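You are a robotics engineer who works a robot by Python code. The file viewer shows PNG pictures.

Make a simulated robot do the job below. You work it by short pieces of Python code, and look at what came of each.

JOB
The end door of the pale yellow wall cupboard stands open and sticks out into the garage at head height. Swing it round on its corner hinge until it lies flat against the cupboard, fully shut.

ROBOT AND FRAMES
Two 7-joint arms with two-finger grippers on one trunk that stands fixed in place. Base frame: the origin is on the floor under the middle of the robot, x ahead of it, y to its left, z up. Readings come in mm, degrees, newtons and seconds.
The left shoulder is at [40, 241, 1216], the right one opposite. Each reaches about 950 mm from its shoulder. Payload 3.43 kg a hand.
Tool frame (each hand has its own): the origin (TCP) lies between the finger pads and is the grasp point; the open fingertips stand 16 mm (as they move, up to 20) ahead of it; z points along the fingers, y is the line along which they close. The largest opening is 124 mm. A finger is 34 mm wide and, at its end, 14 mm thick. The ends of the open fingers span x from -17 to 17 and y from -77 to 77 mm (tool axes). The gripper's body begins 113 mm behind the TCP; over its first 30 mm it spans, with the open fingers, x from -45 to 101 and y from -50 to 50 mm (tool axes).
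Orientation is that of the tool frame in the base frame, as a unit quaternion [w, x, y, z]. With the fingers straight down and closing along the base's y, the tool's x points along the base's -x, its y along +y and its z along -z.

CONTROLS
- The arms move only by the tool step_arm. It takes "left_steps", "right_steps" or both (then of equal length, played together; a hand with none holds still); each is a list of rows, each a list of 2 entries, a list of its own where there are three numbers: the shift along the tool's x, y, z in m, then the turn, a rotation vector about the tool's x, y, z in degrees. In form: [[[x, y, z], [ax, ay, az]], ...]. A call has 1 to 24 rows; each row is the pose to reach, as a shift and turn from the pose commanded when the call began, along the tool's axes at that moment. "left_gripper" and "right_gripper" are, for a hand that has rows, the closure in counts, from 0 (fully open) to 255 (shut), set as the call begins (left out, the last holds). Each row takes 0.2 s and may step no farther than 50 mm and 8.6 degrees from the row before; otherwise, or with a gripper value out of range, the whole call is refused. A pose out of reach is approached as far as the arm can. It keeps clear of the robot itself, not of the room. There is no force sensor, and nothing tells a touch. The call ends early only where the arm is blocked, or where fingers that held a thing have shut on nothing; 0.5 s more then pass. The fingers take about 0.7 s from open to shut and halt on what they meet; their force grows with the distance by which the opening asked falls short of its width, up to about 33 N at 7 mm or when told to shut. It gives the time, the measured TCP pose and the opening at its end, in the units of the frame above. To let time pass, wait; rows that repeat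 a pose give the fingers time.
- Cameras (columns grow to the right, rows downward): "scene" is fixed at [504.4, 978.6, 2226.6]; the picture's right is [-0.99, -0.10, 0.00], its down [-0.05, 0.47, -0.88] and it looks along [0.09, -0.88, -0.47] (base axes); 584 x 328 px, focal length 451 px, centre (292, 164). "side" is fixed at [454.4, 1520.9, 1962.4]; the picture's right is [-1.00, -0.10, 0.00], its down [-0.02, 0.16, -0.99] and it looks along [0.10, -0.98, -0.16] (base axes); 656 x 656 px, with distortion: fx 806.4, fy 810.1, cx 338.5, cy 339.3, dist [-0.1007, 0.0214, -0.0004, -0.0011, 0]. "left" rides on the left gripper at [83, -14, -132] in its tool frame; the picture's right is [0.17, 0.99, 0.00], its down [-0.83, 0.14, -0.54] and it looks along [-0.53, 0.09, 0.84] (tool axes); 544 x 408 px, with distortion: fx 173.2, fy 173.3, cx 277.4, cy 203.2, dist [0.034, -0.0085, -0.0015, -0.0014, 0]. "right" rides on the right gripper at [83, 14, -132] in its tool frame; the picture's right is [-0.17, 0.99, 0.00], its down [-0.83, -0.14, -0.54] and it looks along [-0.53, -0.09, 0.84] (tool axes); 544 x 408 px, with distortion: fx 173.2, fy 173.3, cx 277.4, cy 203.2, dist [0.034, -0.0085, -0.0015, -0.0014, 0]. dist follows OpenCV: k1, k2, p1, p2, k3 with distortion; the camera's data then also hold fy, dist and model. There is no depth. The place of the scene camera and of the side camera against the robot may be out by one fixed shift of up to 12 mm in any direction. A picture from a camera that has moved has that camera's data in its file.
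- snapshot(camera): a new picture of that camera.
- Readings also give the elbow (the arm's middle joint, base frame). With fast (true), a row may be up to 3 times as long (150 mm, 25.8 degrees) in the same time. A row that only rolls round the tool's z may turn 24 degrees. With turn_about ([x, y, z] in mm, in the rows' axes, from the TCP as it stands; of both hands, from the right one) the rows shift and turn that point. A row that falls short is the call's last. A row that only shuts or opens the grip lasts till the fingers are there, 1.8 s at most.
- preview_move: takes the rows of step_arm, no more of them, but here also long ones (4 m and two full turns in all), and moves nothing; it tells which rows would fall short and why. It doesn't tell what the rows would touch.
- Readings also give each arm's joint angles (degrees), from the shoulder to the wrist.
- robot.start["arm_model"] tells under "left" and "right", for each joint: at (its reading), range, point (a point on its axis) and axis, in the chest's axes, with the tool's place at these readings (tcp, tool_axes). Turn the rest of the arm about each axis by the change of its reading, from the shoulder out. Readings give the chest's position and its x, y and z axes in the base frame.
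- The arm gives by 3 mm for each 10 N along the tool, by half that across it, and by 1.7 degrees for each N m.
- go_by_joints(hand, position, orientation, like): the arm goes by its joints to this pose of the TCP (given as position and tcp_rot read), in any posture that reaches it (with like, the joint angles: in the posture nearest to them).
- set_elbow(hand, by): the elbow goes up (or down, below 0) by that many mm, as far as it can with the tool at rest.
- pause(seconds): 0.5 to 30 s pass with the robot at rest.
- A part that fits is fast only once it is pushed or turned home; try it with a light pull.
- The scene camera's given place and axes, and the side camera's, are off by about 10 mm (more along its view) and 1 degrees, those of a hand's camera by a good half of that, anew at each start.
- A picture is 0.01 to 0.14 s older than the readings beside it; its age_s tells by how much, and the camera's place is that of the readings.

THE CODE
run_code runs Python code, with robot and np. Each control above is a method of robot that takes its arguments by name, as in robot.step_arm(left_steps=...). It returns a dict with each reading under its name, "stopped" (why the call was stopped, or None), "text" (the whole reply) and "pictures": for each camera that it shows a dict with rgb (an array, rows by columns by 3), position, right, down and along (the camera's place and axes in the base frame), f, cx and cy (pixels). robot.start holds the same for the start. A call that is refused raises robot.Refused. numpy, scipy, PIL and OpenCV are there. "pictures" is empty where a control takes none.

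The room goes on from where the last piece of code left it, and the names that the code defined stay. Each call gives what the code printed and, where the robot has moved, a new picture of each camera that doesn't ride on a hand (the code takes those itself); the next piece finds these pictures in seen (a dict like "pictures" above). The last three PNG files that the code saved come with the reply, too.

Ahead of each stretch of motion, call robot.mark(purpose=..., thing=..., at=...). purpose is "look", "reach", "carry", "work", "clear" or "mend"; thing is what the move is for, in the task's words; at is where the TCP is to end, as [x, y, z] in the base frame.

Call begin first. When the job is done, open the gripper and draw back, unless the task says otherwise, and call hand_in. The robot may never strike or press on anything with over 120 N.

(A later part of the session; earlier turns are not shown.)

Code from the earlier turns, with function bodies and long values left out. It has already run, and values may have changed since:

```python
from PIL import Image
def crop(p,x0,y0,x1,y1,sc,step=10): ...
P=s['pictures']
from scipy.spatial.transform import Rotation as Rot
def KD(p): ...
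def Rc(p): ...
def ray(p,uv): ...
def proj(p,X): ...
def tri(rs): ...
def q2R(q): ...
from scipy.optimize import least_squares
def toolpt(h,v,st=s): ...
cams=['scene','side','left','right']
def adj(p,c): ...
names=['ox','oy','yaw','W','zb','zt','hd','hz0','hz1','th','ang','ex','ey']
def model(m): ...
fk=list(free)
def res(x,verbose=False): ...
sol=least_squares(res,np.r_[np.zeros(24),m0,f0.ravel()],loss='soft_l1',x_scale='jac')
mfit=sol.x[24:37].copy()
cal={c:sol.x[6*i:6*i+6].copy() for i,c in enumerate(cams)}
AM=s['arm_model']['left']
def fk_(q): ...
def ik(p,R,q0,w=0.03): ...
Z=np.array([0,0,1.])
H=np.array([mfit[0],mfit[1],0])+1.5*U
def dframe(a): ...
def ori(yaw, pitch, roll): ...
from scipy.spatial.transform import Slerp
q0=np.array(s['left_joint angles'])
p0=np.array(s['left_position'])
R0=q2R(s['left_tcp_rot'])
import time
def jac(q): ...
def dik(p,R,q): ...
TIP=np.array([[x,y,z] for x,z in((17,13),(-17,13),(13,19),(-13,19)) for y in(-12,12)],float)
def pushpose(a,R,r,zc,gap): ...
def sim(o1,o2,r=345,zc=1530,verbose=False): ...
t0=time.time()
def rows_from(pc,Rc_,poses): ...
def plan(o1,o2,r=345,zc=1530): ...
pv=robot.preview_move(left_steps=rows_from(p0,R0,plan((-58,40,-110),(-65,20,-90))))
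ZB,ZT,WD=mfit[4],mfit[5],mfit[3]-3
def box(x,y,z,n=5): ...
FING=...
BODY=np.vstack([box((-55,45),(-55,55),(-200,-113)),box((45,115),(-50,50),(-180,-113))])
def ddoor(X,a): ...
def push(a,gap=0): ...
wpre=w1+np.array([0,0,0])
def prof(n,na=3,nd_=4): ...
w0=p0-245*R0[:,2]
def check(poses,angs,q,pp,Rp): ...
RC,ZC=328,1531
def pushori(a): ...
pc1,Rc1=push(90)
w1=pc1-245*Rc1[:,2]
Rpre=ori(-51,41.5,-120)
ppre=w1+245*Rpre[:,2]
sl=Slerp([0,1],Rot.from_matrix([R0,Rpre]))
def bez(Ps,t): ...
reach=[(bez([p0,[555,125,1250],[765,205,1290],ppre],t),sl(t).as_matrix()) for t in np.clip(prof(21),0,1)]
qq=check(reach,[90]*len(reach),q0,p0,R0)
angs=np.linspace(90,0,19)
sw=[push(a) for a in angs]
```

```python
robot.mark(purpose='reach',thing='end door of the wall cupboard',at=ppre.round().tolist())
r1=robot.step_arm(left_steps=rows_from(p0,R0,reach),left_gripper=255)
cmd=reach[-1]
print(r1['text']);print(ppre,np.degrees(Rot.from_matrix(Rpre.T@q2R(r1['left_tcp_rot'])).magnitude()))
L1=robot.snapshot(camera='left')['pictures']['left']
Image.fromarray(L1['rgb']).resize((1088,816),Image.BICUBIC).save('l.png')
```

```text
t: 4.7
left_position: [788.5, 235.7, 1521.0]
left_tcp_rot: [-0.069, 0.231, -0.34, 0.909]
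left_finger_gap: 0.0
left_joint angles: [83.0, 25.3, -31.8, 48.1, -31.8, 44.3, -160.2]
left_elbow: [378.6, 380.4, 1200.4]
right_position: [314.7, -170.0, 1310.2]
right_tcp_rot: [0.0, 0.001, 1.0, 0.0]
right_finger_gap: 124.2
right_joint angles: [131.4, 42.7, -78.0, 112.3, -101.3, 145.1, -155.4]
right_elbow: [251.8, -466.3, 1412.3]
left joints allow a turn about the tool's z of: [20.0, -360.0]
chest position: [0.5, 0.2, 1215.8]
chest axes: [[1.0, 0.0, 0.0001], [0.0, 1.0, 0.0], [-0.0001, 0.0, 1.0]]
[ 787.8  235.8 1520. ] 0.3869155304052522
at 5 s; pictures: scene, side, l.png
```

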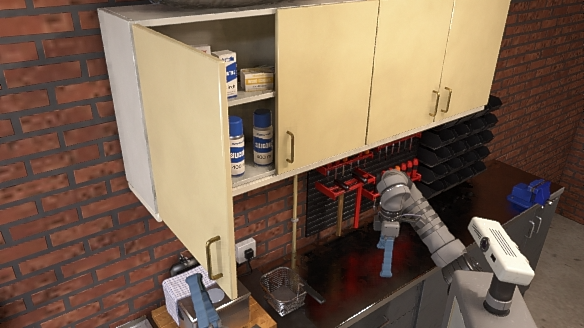

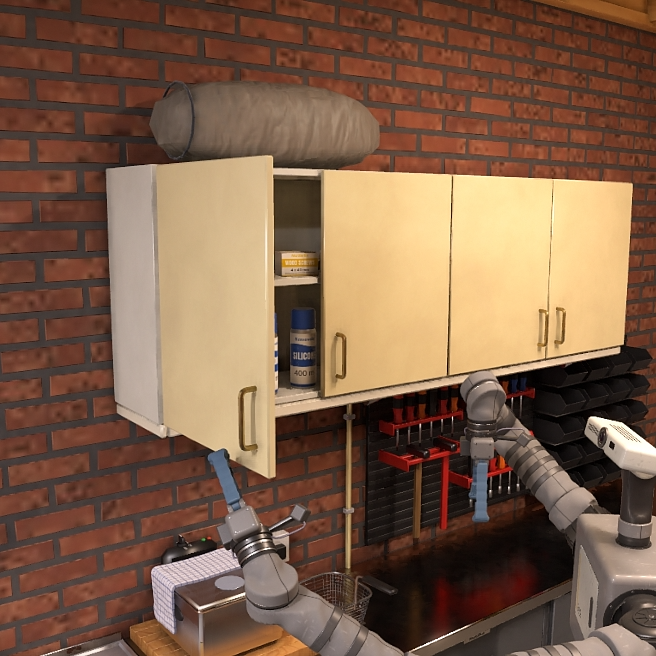

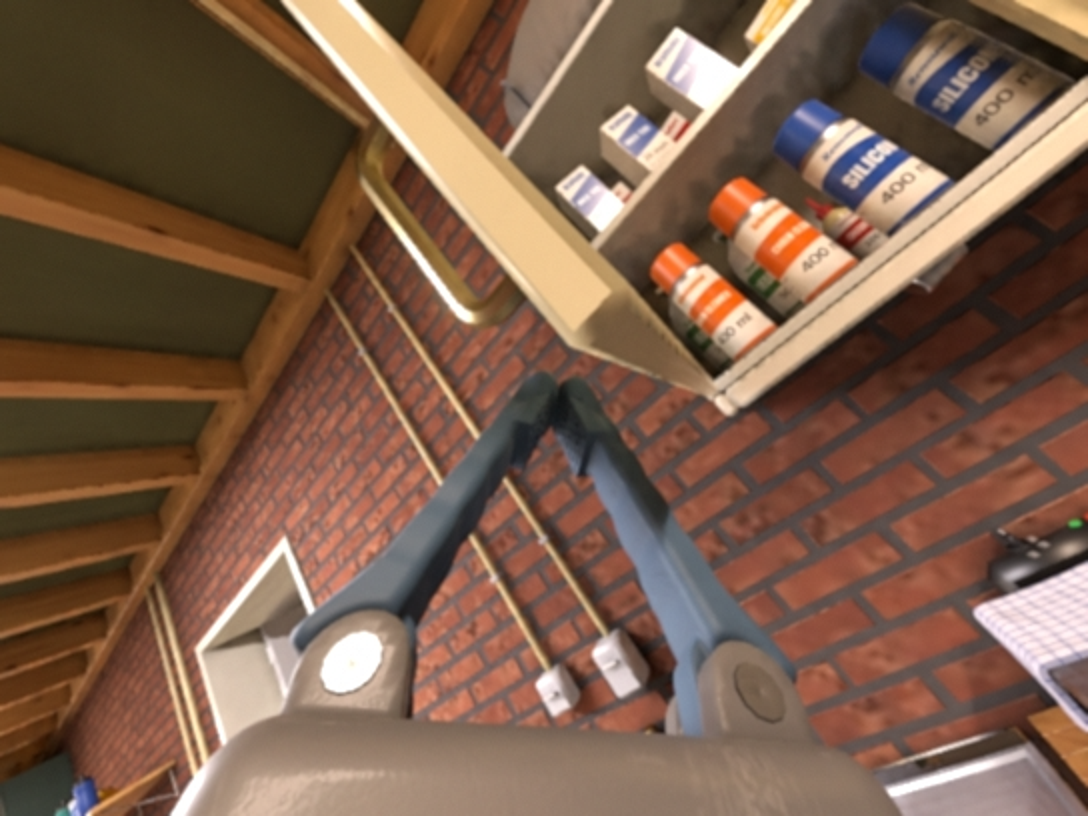

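```python
def handcal(p,st):
    Rt=q2R(st['left_tcp_rot'])@R0.T;c=cal['left'];return adj(p,np.r_[Rt@c[:3],Rt@c[3:]])
Lc=handcal(L1,r1);M=model(mfit)
for k in('free_bot_o','free_bot_i','hinge_bot','h_bot','h_top','d2_bot'):print(k,proj(Lc,M[k]),proj(L1,M[k]))
print('tip',proj(Lc,[toolpt('left',v,r1) for v in([17,0,14],[0,0,19],[-17,0,14])]))
S1={c:seen[c] for c in('scene','side')}
for c in S1:print(c,proj(adj(S1[c],cal[c]),[toolpt('left',v,r1) for v in([17,0,14],[0,0,19],[-17,0,14])]))
crop(L1,160,40,400,250,5).save('a.png')
crop(S1['side'],180,400,320,540,7).save('b.png')
crop(L1,400,0,544,160,6).save('c.png')
```

```text
free_bot_o [[293.4 160.7]] [[293.2 153.4]]
free_bot_i [[320.4 132.1]] [[320.8 123.5]]
hinge_bot [[357.2 196.9]] [[357.1 195.2]]
h_bot [[273.8 125.8]] [[273.3 120.8]]
h_top [[203.   47.5]] [[201.3  42. ]]
d2_bot [[565.2  28.3]] [[566.1  25.2]]
tip [[279.7 181.9]
 [276.7 195. ]
 [274.  211.5]]
scene [[199.3 273.3]
 [191.6 274.2]
 [185.4 279.4]]
side [[226.2 450. ]
 [216.1 451.6]
 [207.9 458.1]]
at 5 s; pictures: a.png, b.png, c.png
```

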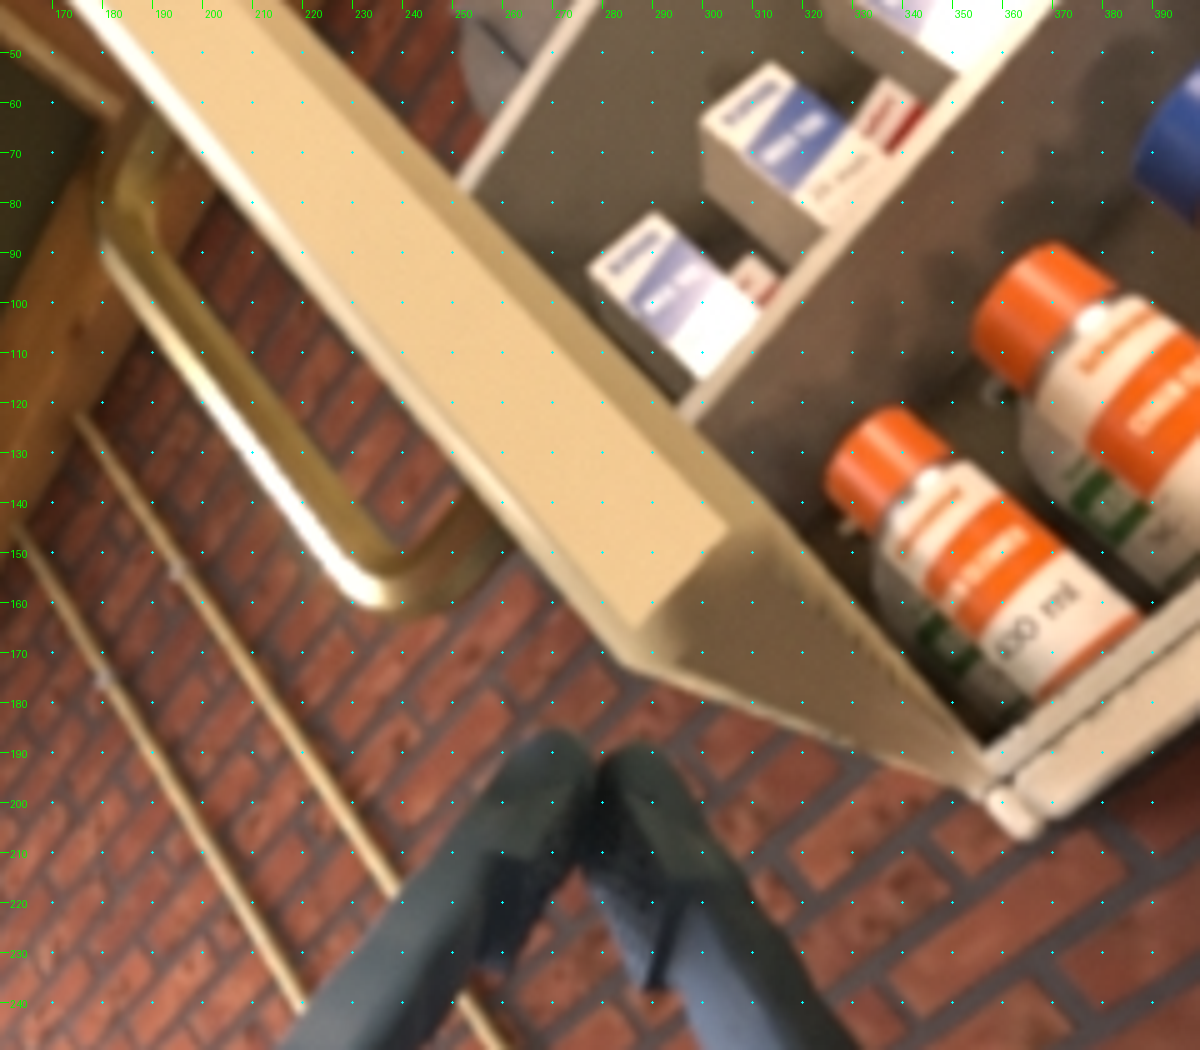

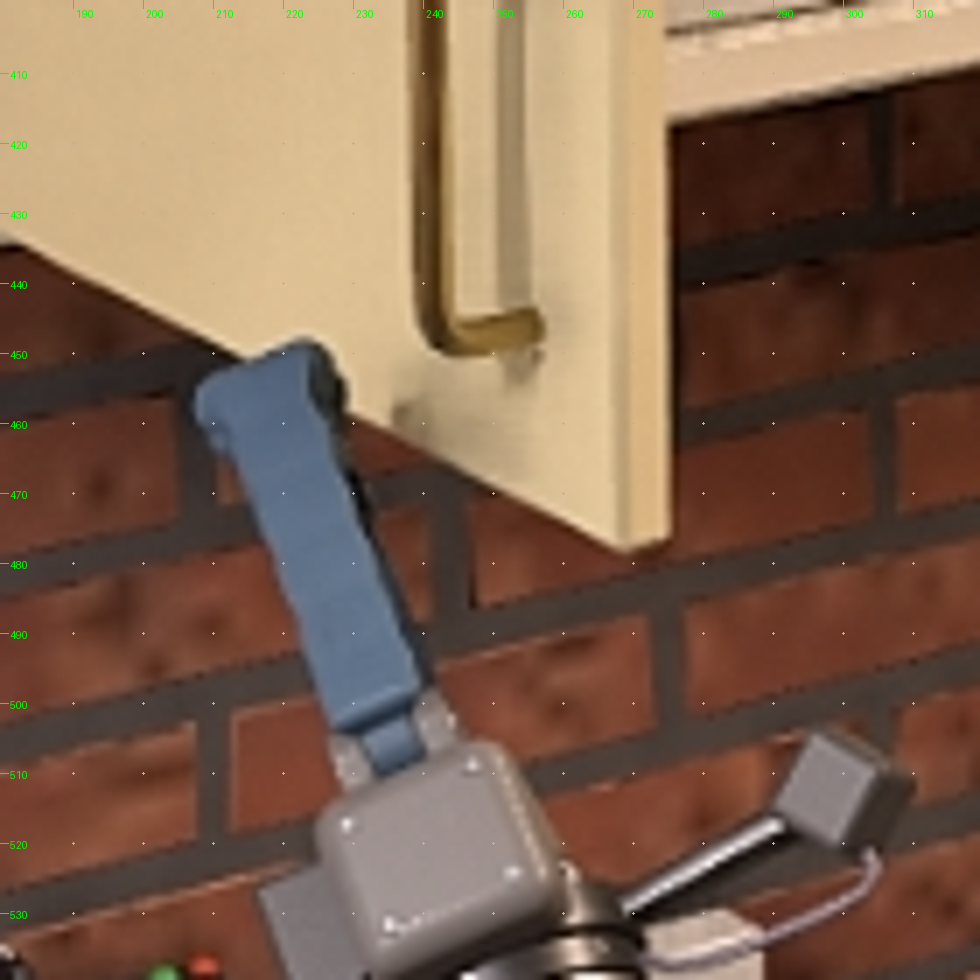

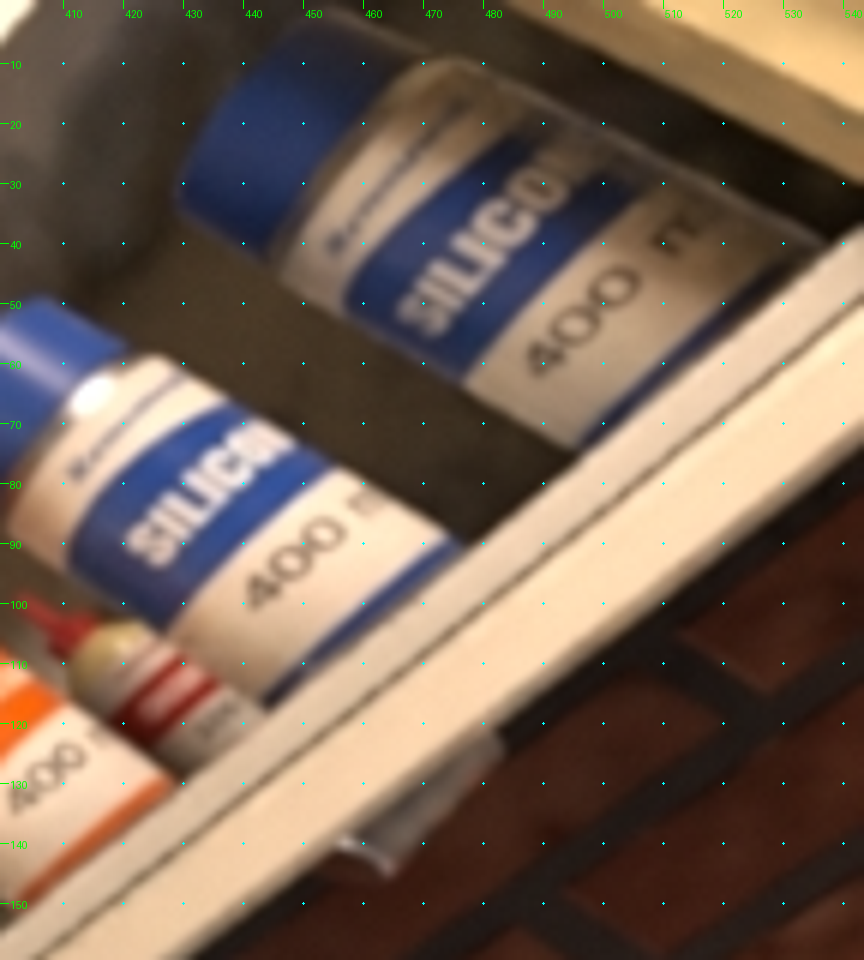

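```python
def hc(p,st,c):
    Rt=q2R(st['left_tcp_rot'])@R0.T;return adj(p,np.r_[Rt@c[:3],Rt@c[3:]])
def res2(x,verbose=False):
    r=list(res(x));M=model(x[24:37]);F=dict(zip(fk,x[37:].reshape(-1,3)));C=hc(L1,r1,x[12:18])
    for X,uv,sg in[(M['free_bot_o'],(284,171.5),2),(M['free_bot_i'],(312,141),2.5),(M['hinge_bot'],(357,199),1),(F['green'],(537.5,262),0.8),(toolpt('left',[15,0,16],r1),(279,188),2)]:
        e=proj(C,X)[0]-uv;r+=list(e/sg)
        if verbose:print(e)
    e=proj(adj(P['side'],x[6:12]),toolpt('left',[0,0,19],r1))[0]-(216.3,451.8);r+=list(e/0.8)
    if verbose:print(e)
    return np.array(r)
sol2=least_squares(res2,sol.x,loss='soft_l1',x_scale='jac');res2(sol2.x,True)
cov=np.linalg.inv(sol2.jac.T@sol2.jac);print(sol.cost,sol2.cost)
print(sol2.x[:24].reshape(4,6))
for i,k in enumerate(names):print(k,round(sol2.x[24+i],1),'+-',round(np.sqrt(cov[24+i,24+i]),1),round(mfit[i],1))
```

```text
[ 0.8 -0.7]
[-0.3  1.6]
[-1.6 -0.9]
[0.3 0.2]
[-0.4 -1.7]
[-0.  0.]
21.522534965363526 24.481861292455797
[[-0.9  6.8 -4.8 -0.9  0.8  0.1]
 [ 3.9  7.3 -7.1  0.2  0.3  0. ]
 [-6.5 -0.9 -0.3 -0.1  0.   0.3]
 [ 2.7  2.6 -1.4  0.2  0.1  0.4]]
ox 979.3 +- 2.2 979.8
oy -38.3 +- 3.8 -40.6
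yaw 222.7 +- 0.2 222.6
W 411.0 +- 1.8 411.2
zb 1503.7 +- 1.1 1502.6
zt 2028.7 +- 1.9 2028.0
hd 40.3 +- 0.8 40.4
hz0 1549.5 +- 1.2 1548.3
hz1 1649.8 +- 1.2 1648.7
th 13.9 +- 0.8 13.4
ang 90.0 +- 0.2 89.9
ex 1.4 +- 1.9 1.5
ey 3.3 +- 3.1 2.9
at 5 s; pictures: none, as the robot has not moved
```

```python
mfit=sol2.x[24:37].copy();cal={c:sol2.x[6*i:6*i+6].copy() for i,c in enumerate(cams)}
yaw0=mfit[2];U=np.array([np.cos(np.radians(yaw0)),np.sin(np.radians(yaw0)),0]);N=np.array([U[1],-U[0],0])
H=np.array([mfit[0],mfit[1],0])+1.5*U;ZB=mfit[4];ZC=1532
pc1,Rc1=push(90);sl=Slerp([0,1],Rot.from_matrix([cmd[1],Rc1]))
sw=[(cmd[0]+(pc1-cmd[0])*t,sl(t).as_matrix()) for t in(0.3,0.65,1.0)]
angs=90-86.5*np.clip(prof(21,2,4),0,1)
sw+=[push(a) for a in angs]
check(sw,[90]*3+list(angs),np.array(r1['left_joint angles']),*cmd)
rows=rows_from(*cmd,sw);pv=robot.preview_move(left_steps=rows)['text'];print(pv)
if pv.startswith('every row'):
    robot.mark(purpose='work',thing='end door of the wall cupboard',at=sw[-1][0].round().tolist())
    r2=robot.step_arm(left_steps=rows);cmd=sw[-1];print(r2['text'],cmd[0])
    L2=robot.snapshot(camera='left')['pictures']['left']
    Image.fromarray(L2['rgb']).resize((1088,816),Image.BICUBIC).save('l.png')
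```

```text
90 [ 781.1  232.5 1520.8] step 8 2.4 fing [17.1 12.9] body 50 arm 130 [  83.   26.  -32.   49.  -31.   45. -159.]
90 [ 773.3  228.5 1521.7] step 9 2.8 fing [ 8.7 10.9] body 52 arm 130 [  83.   26.  -32.   49.  -31.   48. -159.]
90 [ 765.5  224.6 1522.6] step 9 2.8 fing [0.  9.3] body 53 arm 130 [  83.   26.  -33.   49.  -31.   50. -158.]
88.4 [ 758.4  218.7 1522.7] step 9 0.9 fing [0. 9.] body 54 arm 132 [  82.   27.  -33.   52.  -31.   49. -156.]
85.2 [ 744.7  206.3 1522.9] step 18 1.8 fing [0.  8.6] body 56 arm 135 [  81.   28.  -34.   56.  -31.   47. -154.]
80.4 [ 725.5  186.  1523.2] step 28 2.6 fing [0.  8.2] body 61 arm 140 [  80.   30.  -35.   62.  -30.   44. -150.]
75.6 [ 708.1  164.2 1523.5] step 28 2.5 fing [0.  8.2] body 65 arm 146 [  80.   30.  -37.   67.  -30.   42. -147.]
70.8 [ 692.9  141.1 1523.8] step 28 2.3 fing [0.  8.7] body 70 arm 152 [  80.   31.  -38.   70.  -30.   40. -144.]
66.0 [ 679.6  116.5 1524.1] step 28 2.1 fing [0.  9.2] body 76 arm 159 [  80.   31.  -40.   73.  -31.   38. -142.]
61.2 [ 668.4   90.7 1524.3] step 28 1.9 fing [ 0.  10.9] body 83 arm 166 [  81.   30.  -42.   75.  -31.   36. -140.]
56.4 [ 659.5   63.9 1524.6] step 28 1.7 fing [ 0.  13.2] body 88 arm 171 [  82.   29.  -44.   77.  -31.   34. -139.]
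51.6 [ 652.8   36.2 1524.9] step 28 1.5 fing [ 0.  15.4] body 94 arm 172 [  84.   28.  -46.   78.  -32.   32. -137.]
46.8 [ 648.5    8.1 1525.2] step 29 1.4 fing [ 0.  17.5] body 97 arm 173 [  85.   26.  -48.   78.  -33.   29. -135.]
41.9 [ 646.7  -20.4 1525.4] step 29 1.4 fing [ 0.  19.6] body 98 arm 175 [  87.   25.  -51.   78.  -33.   27. -134.]
37.1 [ 647.2  -48.8 1525.7] step 28 1.5 fing [ 0.  20.3] body 99 arm 176 [  89.   22.  -53.   77.  -34.   24. -133.]
32.3 [ 649.8  -75.8 1525.9] step 27 1.6 fing [ 0.  20.5] body 102 arm 178 [  91.   20.  -56.   76.  -35.   21. -131.]
27.5 [ 654.7 -102.5 1526.2] step 27 1.9 fing [ 0.  20.6] body 104 arm 180 [  93.   17.  -58.   74.  -35.   18. -130.]
22.7 [ 661.7 -128.9 1526.4] step 27 2.1 fing [ 0.  20.7] body 106 arm 181 [  95.   14.  -61.   71.  -36.   15. -129.]
17.9 [ 670.8 -154.6 1526.6] step 27 2.4 fing [ 0.  20.9] body 108 arm 183 [  97.   11.  -63.   68.  -36.   13. -128.]
13.1 [ 682.  -179.5 1526.8] step 27 2.5 fing [ 0. 21.] body 109 arm 184 [  99.    7.  -66.   63.  -37.   11. -127.]
9.3 [ 692.4 -198.7 1526.9] step 22 2.1 fing [ 0.  21.2] body 110 arm 186 [ 101.    4.  -67.   59.  -37.    9. -127.]
6.4 [ 701.  -212.7 1527. ] step 16 1.7 fing [ 0.  21.3] body 111 arm 186 [ 102.    1.  -68.   55.  -37.    9. -127.]
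4.5 [ 707.1 -221.7 1527.1] step 11 1.1 fing [ 0.  21.4] body 111 arm 187 [ 102.   -1.  -68.   52.  -38.    9. -127.]
3.5 [ 710.3 -226.2 1527.1] step 5 0.6 fing [ 0.  21.5] body 112 arm 187 [ 102.   -2.  -68.   51.  -38.    9. -127.]
every row is in reach
t: 10.1
left_position: [708.8, -227.2, 1528.0]
left_tcp_rot: [-0.062, 0.238, -0.519, 0.819]
left_finger_gap: 0.0
left_joint angles: [102.3, -2.0, -67.4, 50.4, -39.2, 9.1, -126.8]
left_elbow: [393.3, 200.4, 1304.1]
right_position: [314.7, -170.1, 1310.2]
right_tcp_rot: [0.0, 0.001, 1.0, 0.0]
right_finger_gap: 124.2
right_joint angles: [131.4, 42.7, -78.0, 112.3, -101.3, 145.1, -155.4]
right_elbow: [251.8, -466.3, 1412.3]
left joints allow a turn about the tool's z of: [60.0, -360.0]
chest position: [0.6, 0.1, 1215.8]
chest axes: [[1.0, 0.0, 0.0], [0.0, 1.0, 0.0], [0.0, 0.0, 1.0]] [ 710.3 -226.2 1527.1]
at 10 s; pictures: scene, side, l.png
```

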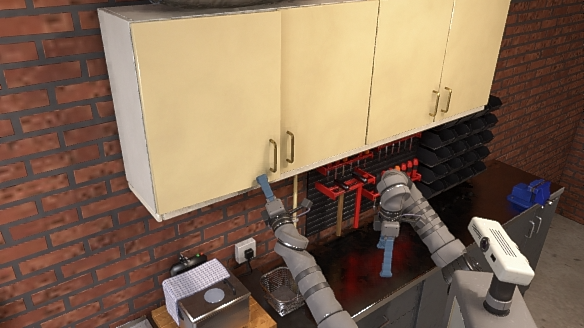

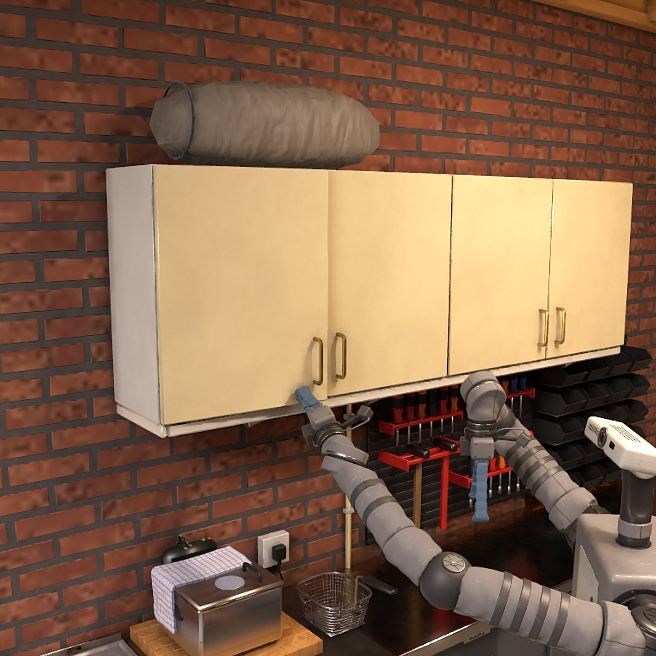

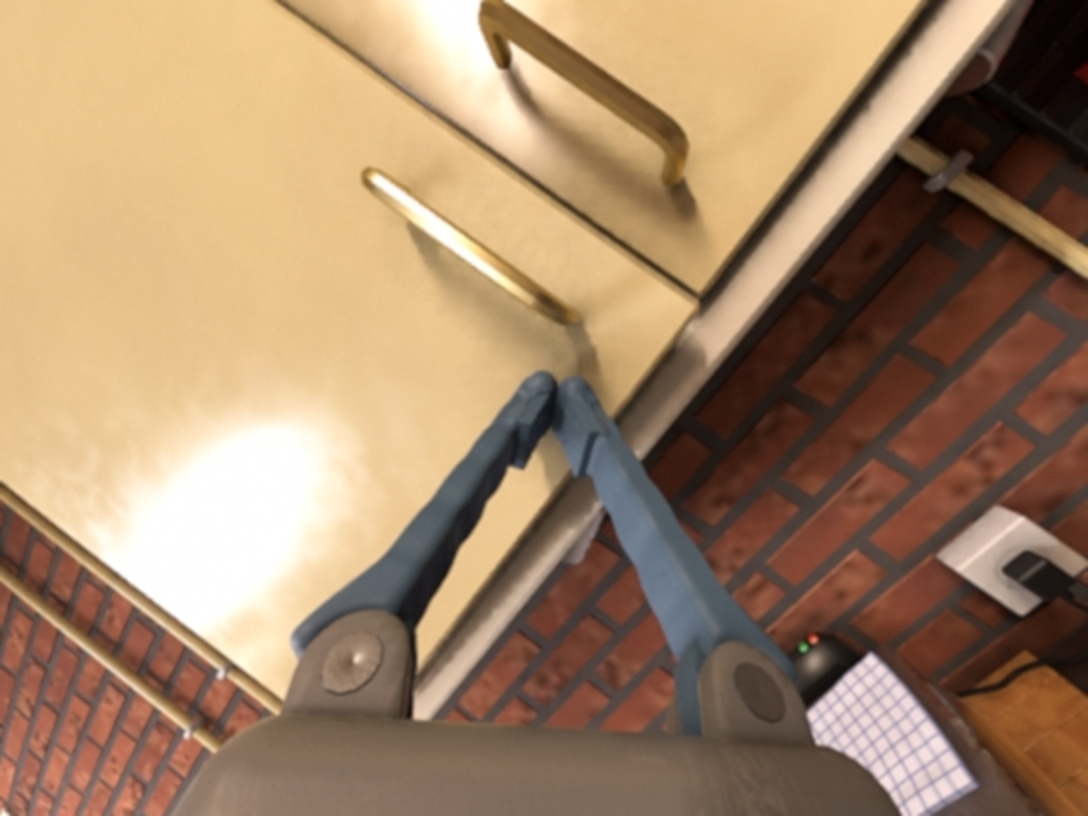

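```python
S2={c:seen[c] for c in('scene','side')}
for a in(0,1,2,3,4):
    m=mfit.copy();m[10]=a;m[11]=1.5;m[12]=0;M=model(m)
    print(a,[proj(adj(P[c],cal[c]),[M[k] for k in('h_top','h_bot','free_top_o','free_bot_o')]).round(1).tolist() for c in('side','scene')])
crop(S2['side'],285,320,365,420,10,5).save('a.png')
crop(S2['scene'],245,120,315,200,12,5).save('b.png')
crop(S2['scene'],240,0,320,40,12,5).save('c.png')
```

```text
0 [[[308.6, 337.1], [308.7, 379.8], [322.4, 169.6], [322.2, 396.7]], [[266.2, 137.0], [266.5, 165.5], [276.4, 9.1], [276.3, 174.6]]]
1 [[[310.2, 337.4], [310.3, 380.3], [324.3, 169.5], [324.0, 397.3]], [[267.3, 137.7], [267.6, 166.2], [277.9, 9.5], [277.6, 175.4]]]
2 [[[311.8, 337.8], [311.9, 380.8], [326.1, 169.4], [325.7, 397.9]], [[268.4, 138.4], [268.7, 167.0], [279.3, 9.8], [278.8, 176.3]]]
3 [[[313.3, 338.2], [313.4, 381.3], [327.8, 169.3], [327.4, 398.5]], [[269.5, 139.1], [269.7, 167.8], [280.7, 10.2], [279.9, 177.2]]]
4 [[[314.8, 338.6], [314.8, 381.8], [329.5, 169.2], [329.0, 399.1]], [[270.6, 139.8], [270.8, 168.6], [282.1, 10.5], [281.1, 178.1]]]
at 10 s; pictures: a.png, b.png, c.png
```

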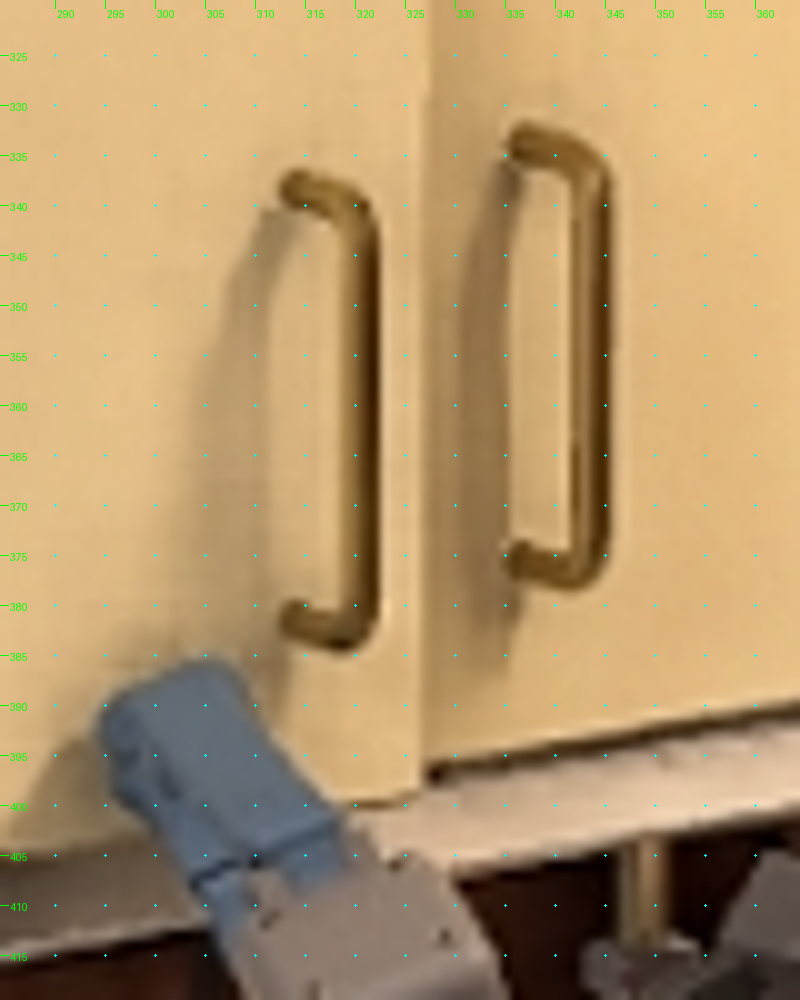

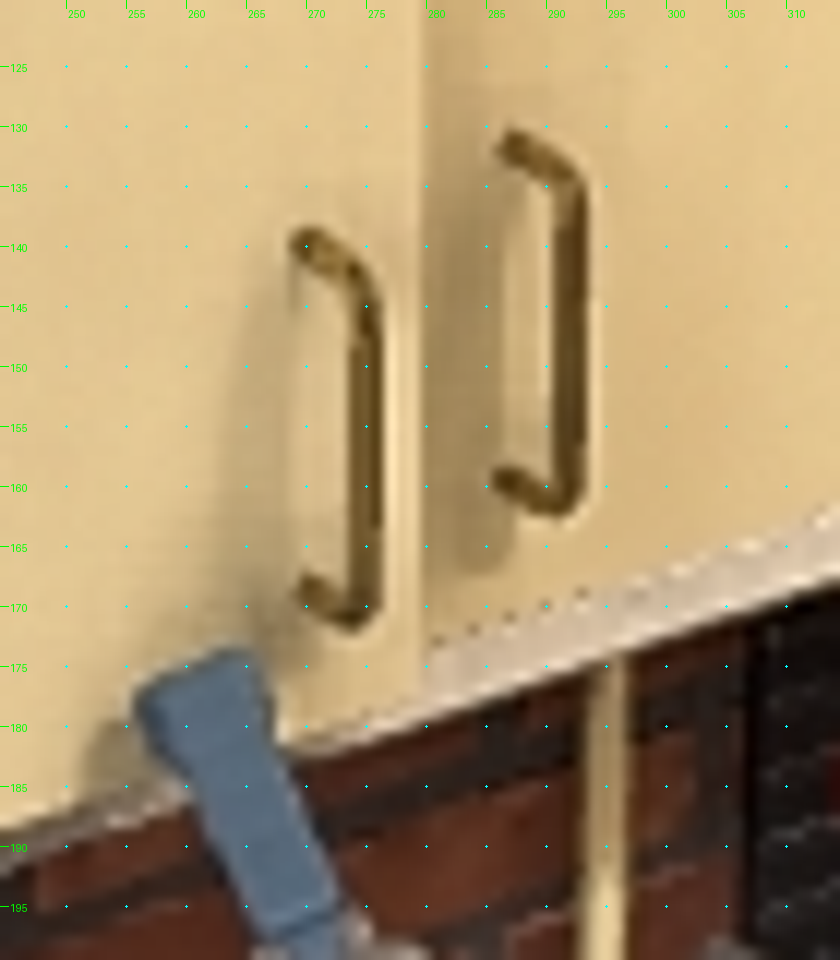

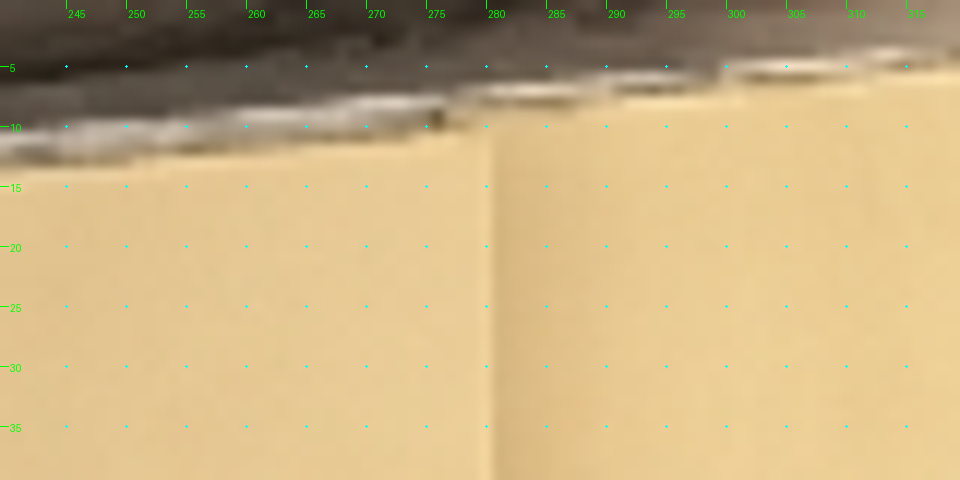

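```python
fin=[(cmd[0]-N*d,cmd[1]) for d in(5,11,16,20,22.5)]
rows=rows_from(*cmd,fin);pv=robot.preview_move(left_steps=rows)['text'];print(pv)
if pv.startswith('every row'):
    robot.mark(purpose='work',thing='end door of the wall cupboard',at=fin[-1][0].round().tolist())
    r3=robot.step_arm(left_steps=rows);cmd=fin[-1];print(r3['text'],cmd[0],'short by',(np.array(r3['left_position'])-cmd[0])@N)
    L3=robot.snapshot(camera='left')['pictures']['left']
    Image.fromarray(L3['rgb']).resize((1088,816),Image.BICUBIC).save('l.png')
    S3={c:robot.snapshot(camera=c)['pictures'][c] for c in('scene','side')}
    crop(S3['side'],285,320,365,420,10,5).save('a.png')
    crop(S3['scene'],245,120,315,200,12,5).save('b.png')
```

```text
every row is in reach
t: 11.5
left_position: [720.6, -242.3, 1527.7]
left_tcp_rot: [-0.061, 0.239, -0.519, 0.819]
left_finger_gap: 0.0
left_joint angles: [101.5, -7.8, -61.4, 40.9, -41.4, 14.9, -134.0]
left_elbow: [387.7, 163.9, 1301.3]
right_position: [313.2, -170.2, 1310.3]
right_tcp_rot: [0.0, 0.001, 1.0, 0.0]
right_finger_gap: 124.2
right_joint angles: [131.4, 42.7, -78.0, 112.3, -101.3, 145.1, -155.4]
right_elbow: [251.8, -466.3, 1412.3]
left joints allow a turn about the tool's z of: [50.0, -360.0]
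chest position: [-0.7, -0.3, 1217.1]
chest axes: [[1.0, 0.0004, 0.0006], [-0.0004, 1.0, -0.0005], [-0.0006, 0.0005, 1.0]] [ 725.6 -242.7 1527.1] short by 3.664360675288183
at 11 s; pictures: scene, side, l.png, a.png, b.png
```

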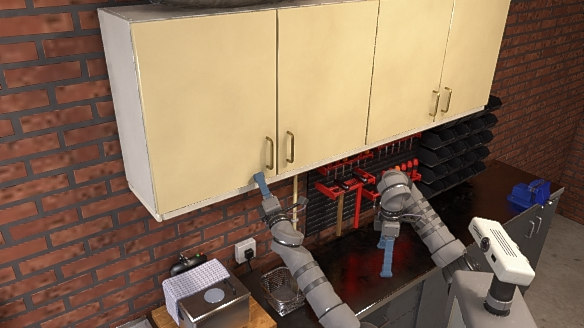

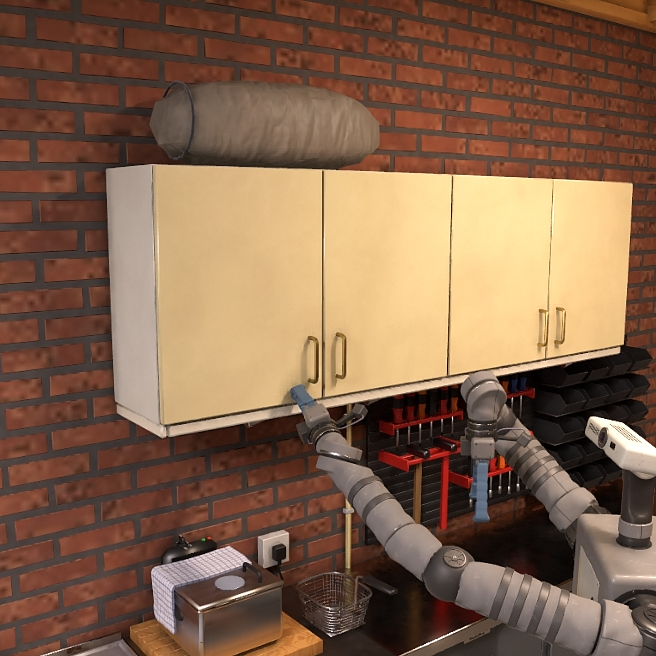

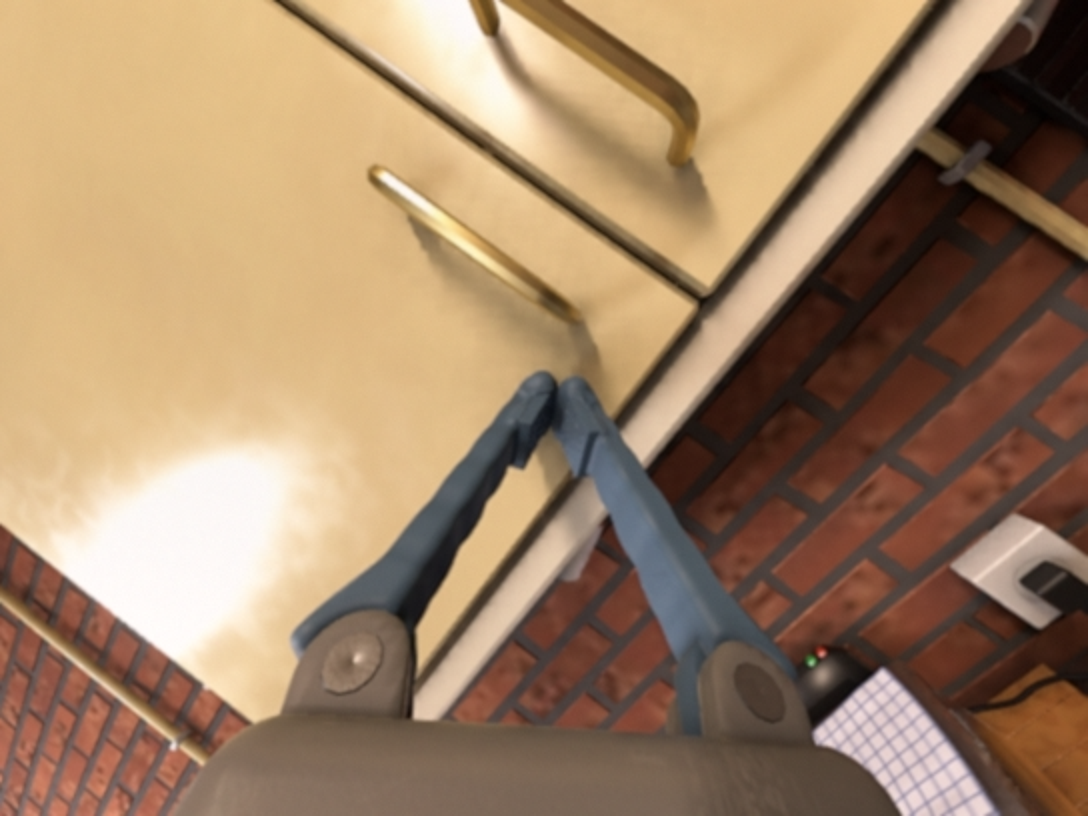

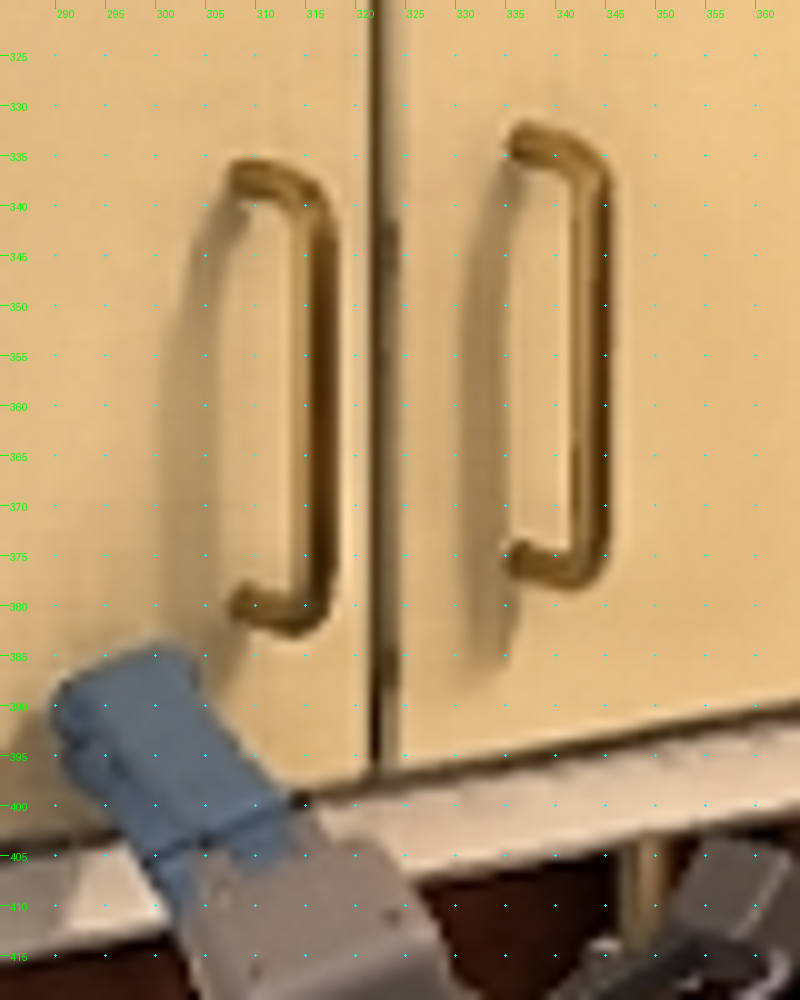

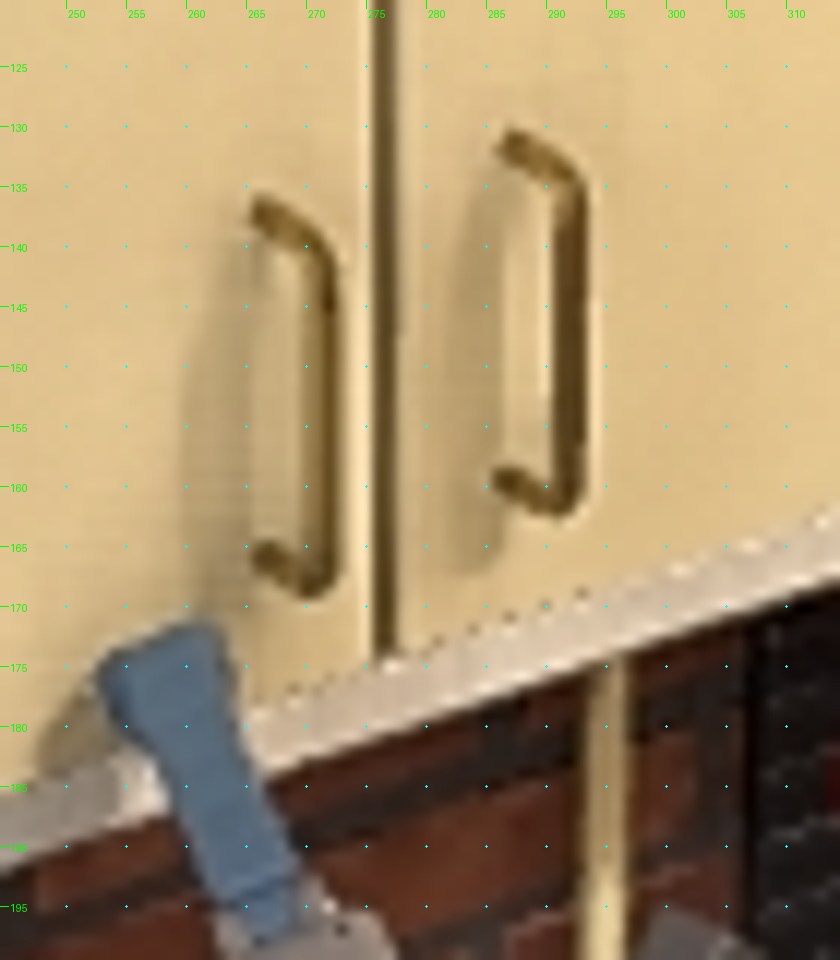

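```python
back=[(cmd[0]+N*d-Z*40*(d/160)**2,cmd[1]) for d in(18,48,83,118,145,160)]
pa=np.array(r3['left_position'])
cl=[]
for o in(0,20,40,62):
    F=FING.copy();F[:,1]+=np.sign(F[:,1])*o*(F[:,2]+113)/130
    cl.append(ddoor(pa+F@cmd[1].T,0)[1])
print('handle clearance',cl)
rows=rows_from(*cmd,back);pv=robot.preview_move(left_steps=rows)['text'];print(pv)
if pv.startswith('every row') and min(cl)>10:
    robot.mark(purpose='clear',thing='end door of the wall cupboard',at=back[-1][0].round().tolist())
    r4=robot.step_arm(left_steps=rows,left_gripper=0);cmd=back[-1];print(r4['text'])
    L4=robot.snapshot(camera='left')['pictures']['left']
    Image.fromarray(L4['rgb']).resize((1088,816),Image.BICUBIC).save('l.png')
    S4={c:robot.snapshot(camera=c)['pictures'][c] for c in('scene','side')}
    crop(S4['side'],285,320,365,420,10,5).save('a.png')
    crop(S4['scene'],245,120,315,200,12,5).save('b.png')
```

```text
handle clearance [np.float64(19.775394408976695), np.float64(20.47211191614014), np.float64(20.47211191614014), np.float64(20.47211191614014)]
every row is in reach
t: 13.2
left_position: [616.5, -125.7, 1485.0]
left_tcp_rot: [-0.061, 0.24, -0.52, 0.818]
left_finger_gap: 124.2
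left_joint angles: [107.0, 25.1, -83.6, 92.7, -21.9, -13.6, -117.0]
left_elbow: [367.7, 364.7, 1318.0]
right_position: [314.5, -170.0, 1310.0]
right_tcp_rot: [0.0, 0.001, 1.0, 0.0]
right_finger_gap: 124.2
right_joint angles: [131.3, 42.7, -77.9, 112.3, -101.3, 145.1, -155.4]
right_elbow: [251.8, -466.3, 1412.3]
left joints allow a turn about the tool's z of: [140.0, -360.0]
chest position: [0.2, -0.7, 1215.1]
chest axes: [[1.0, 0.0, 0.0], [0.0, 1.0, 0.0001], [0.0, -0.0001, 1.0]]
at 13 s; pictures: scene, side, l.png, a.png, b.png
```

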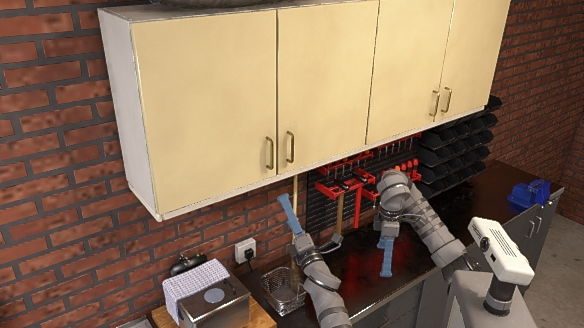

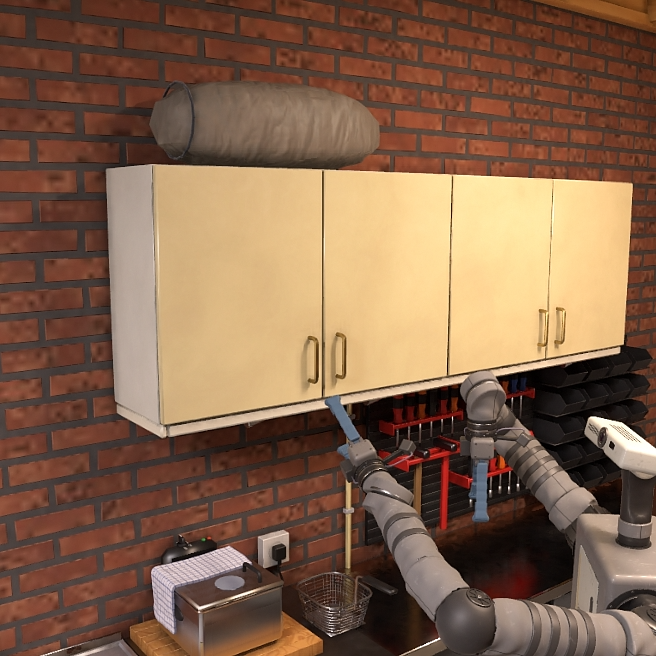

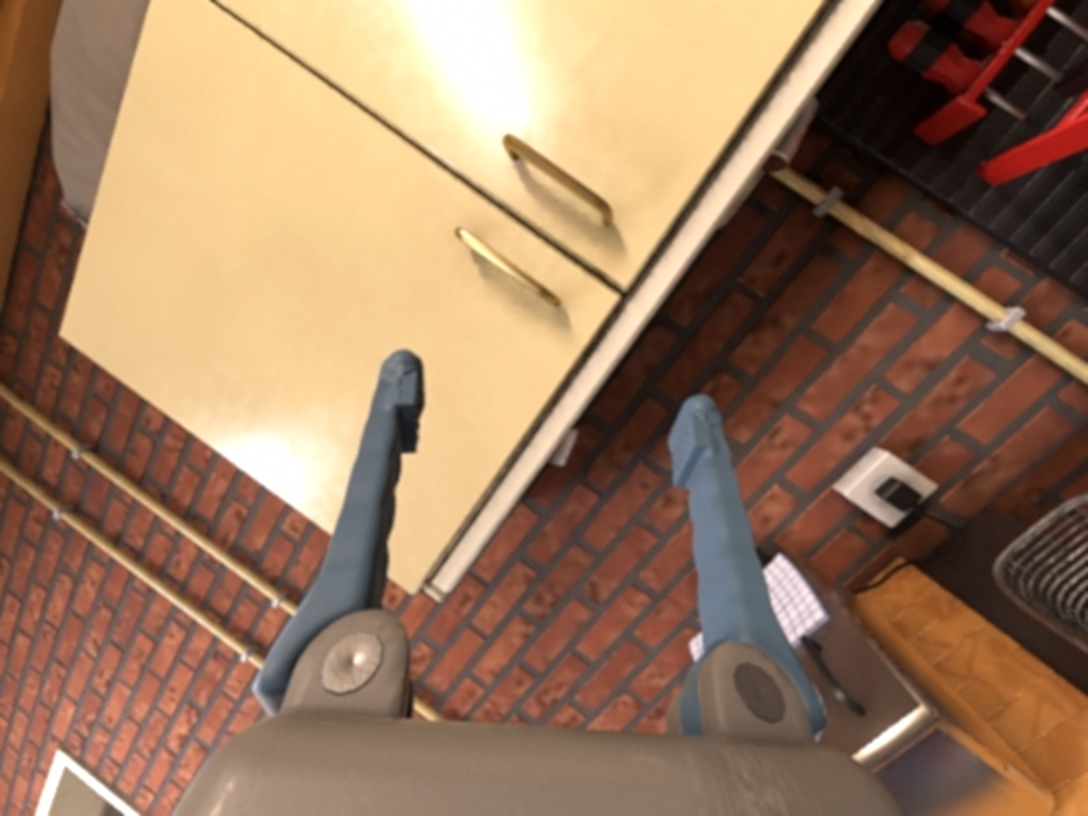

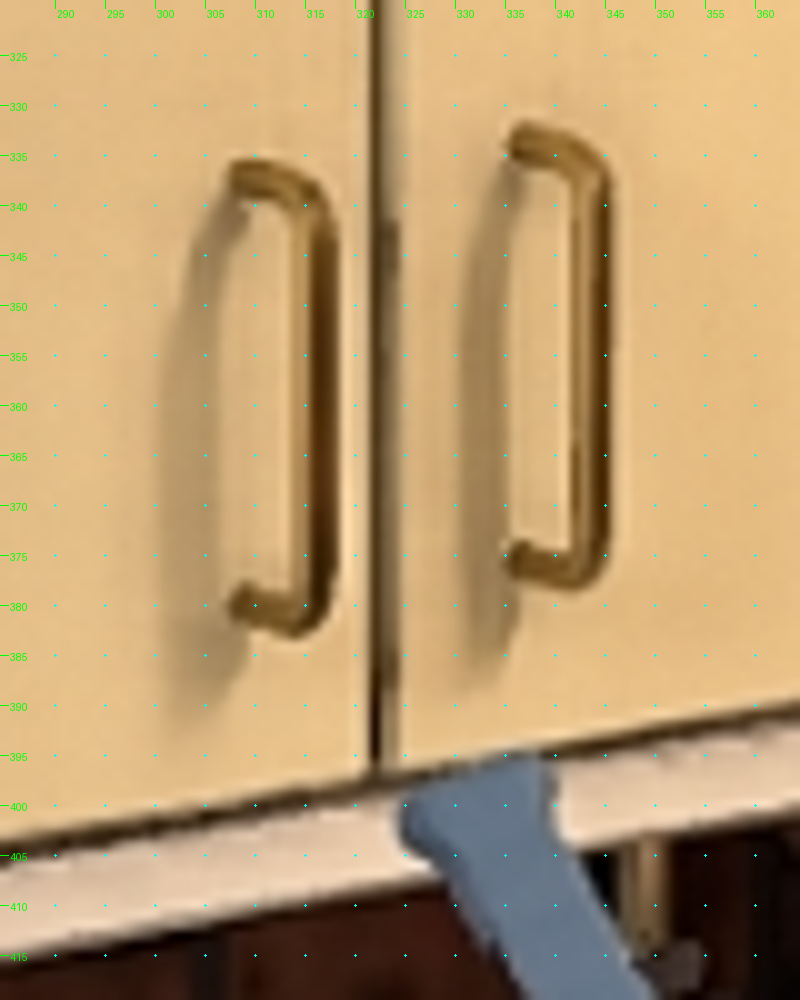

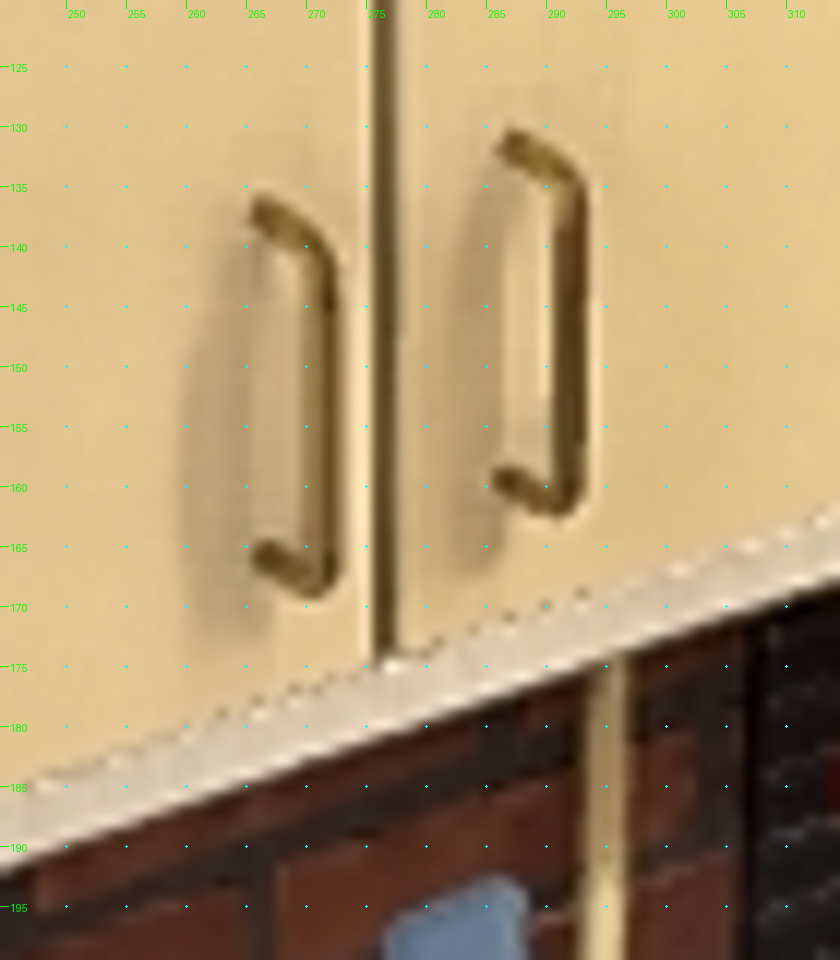

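Request:
hand_in()

```text
Handed in.
```

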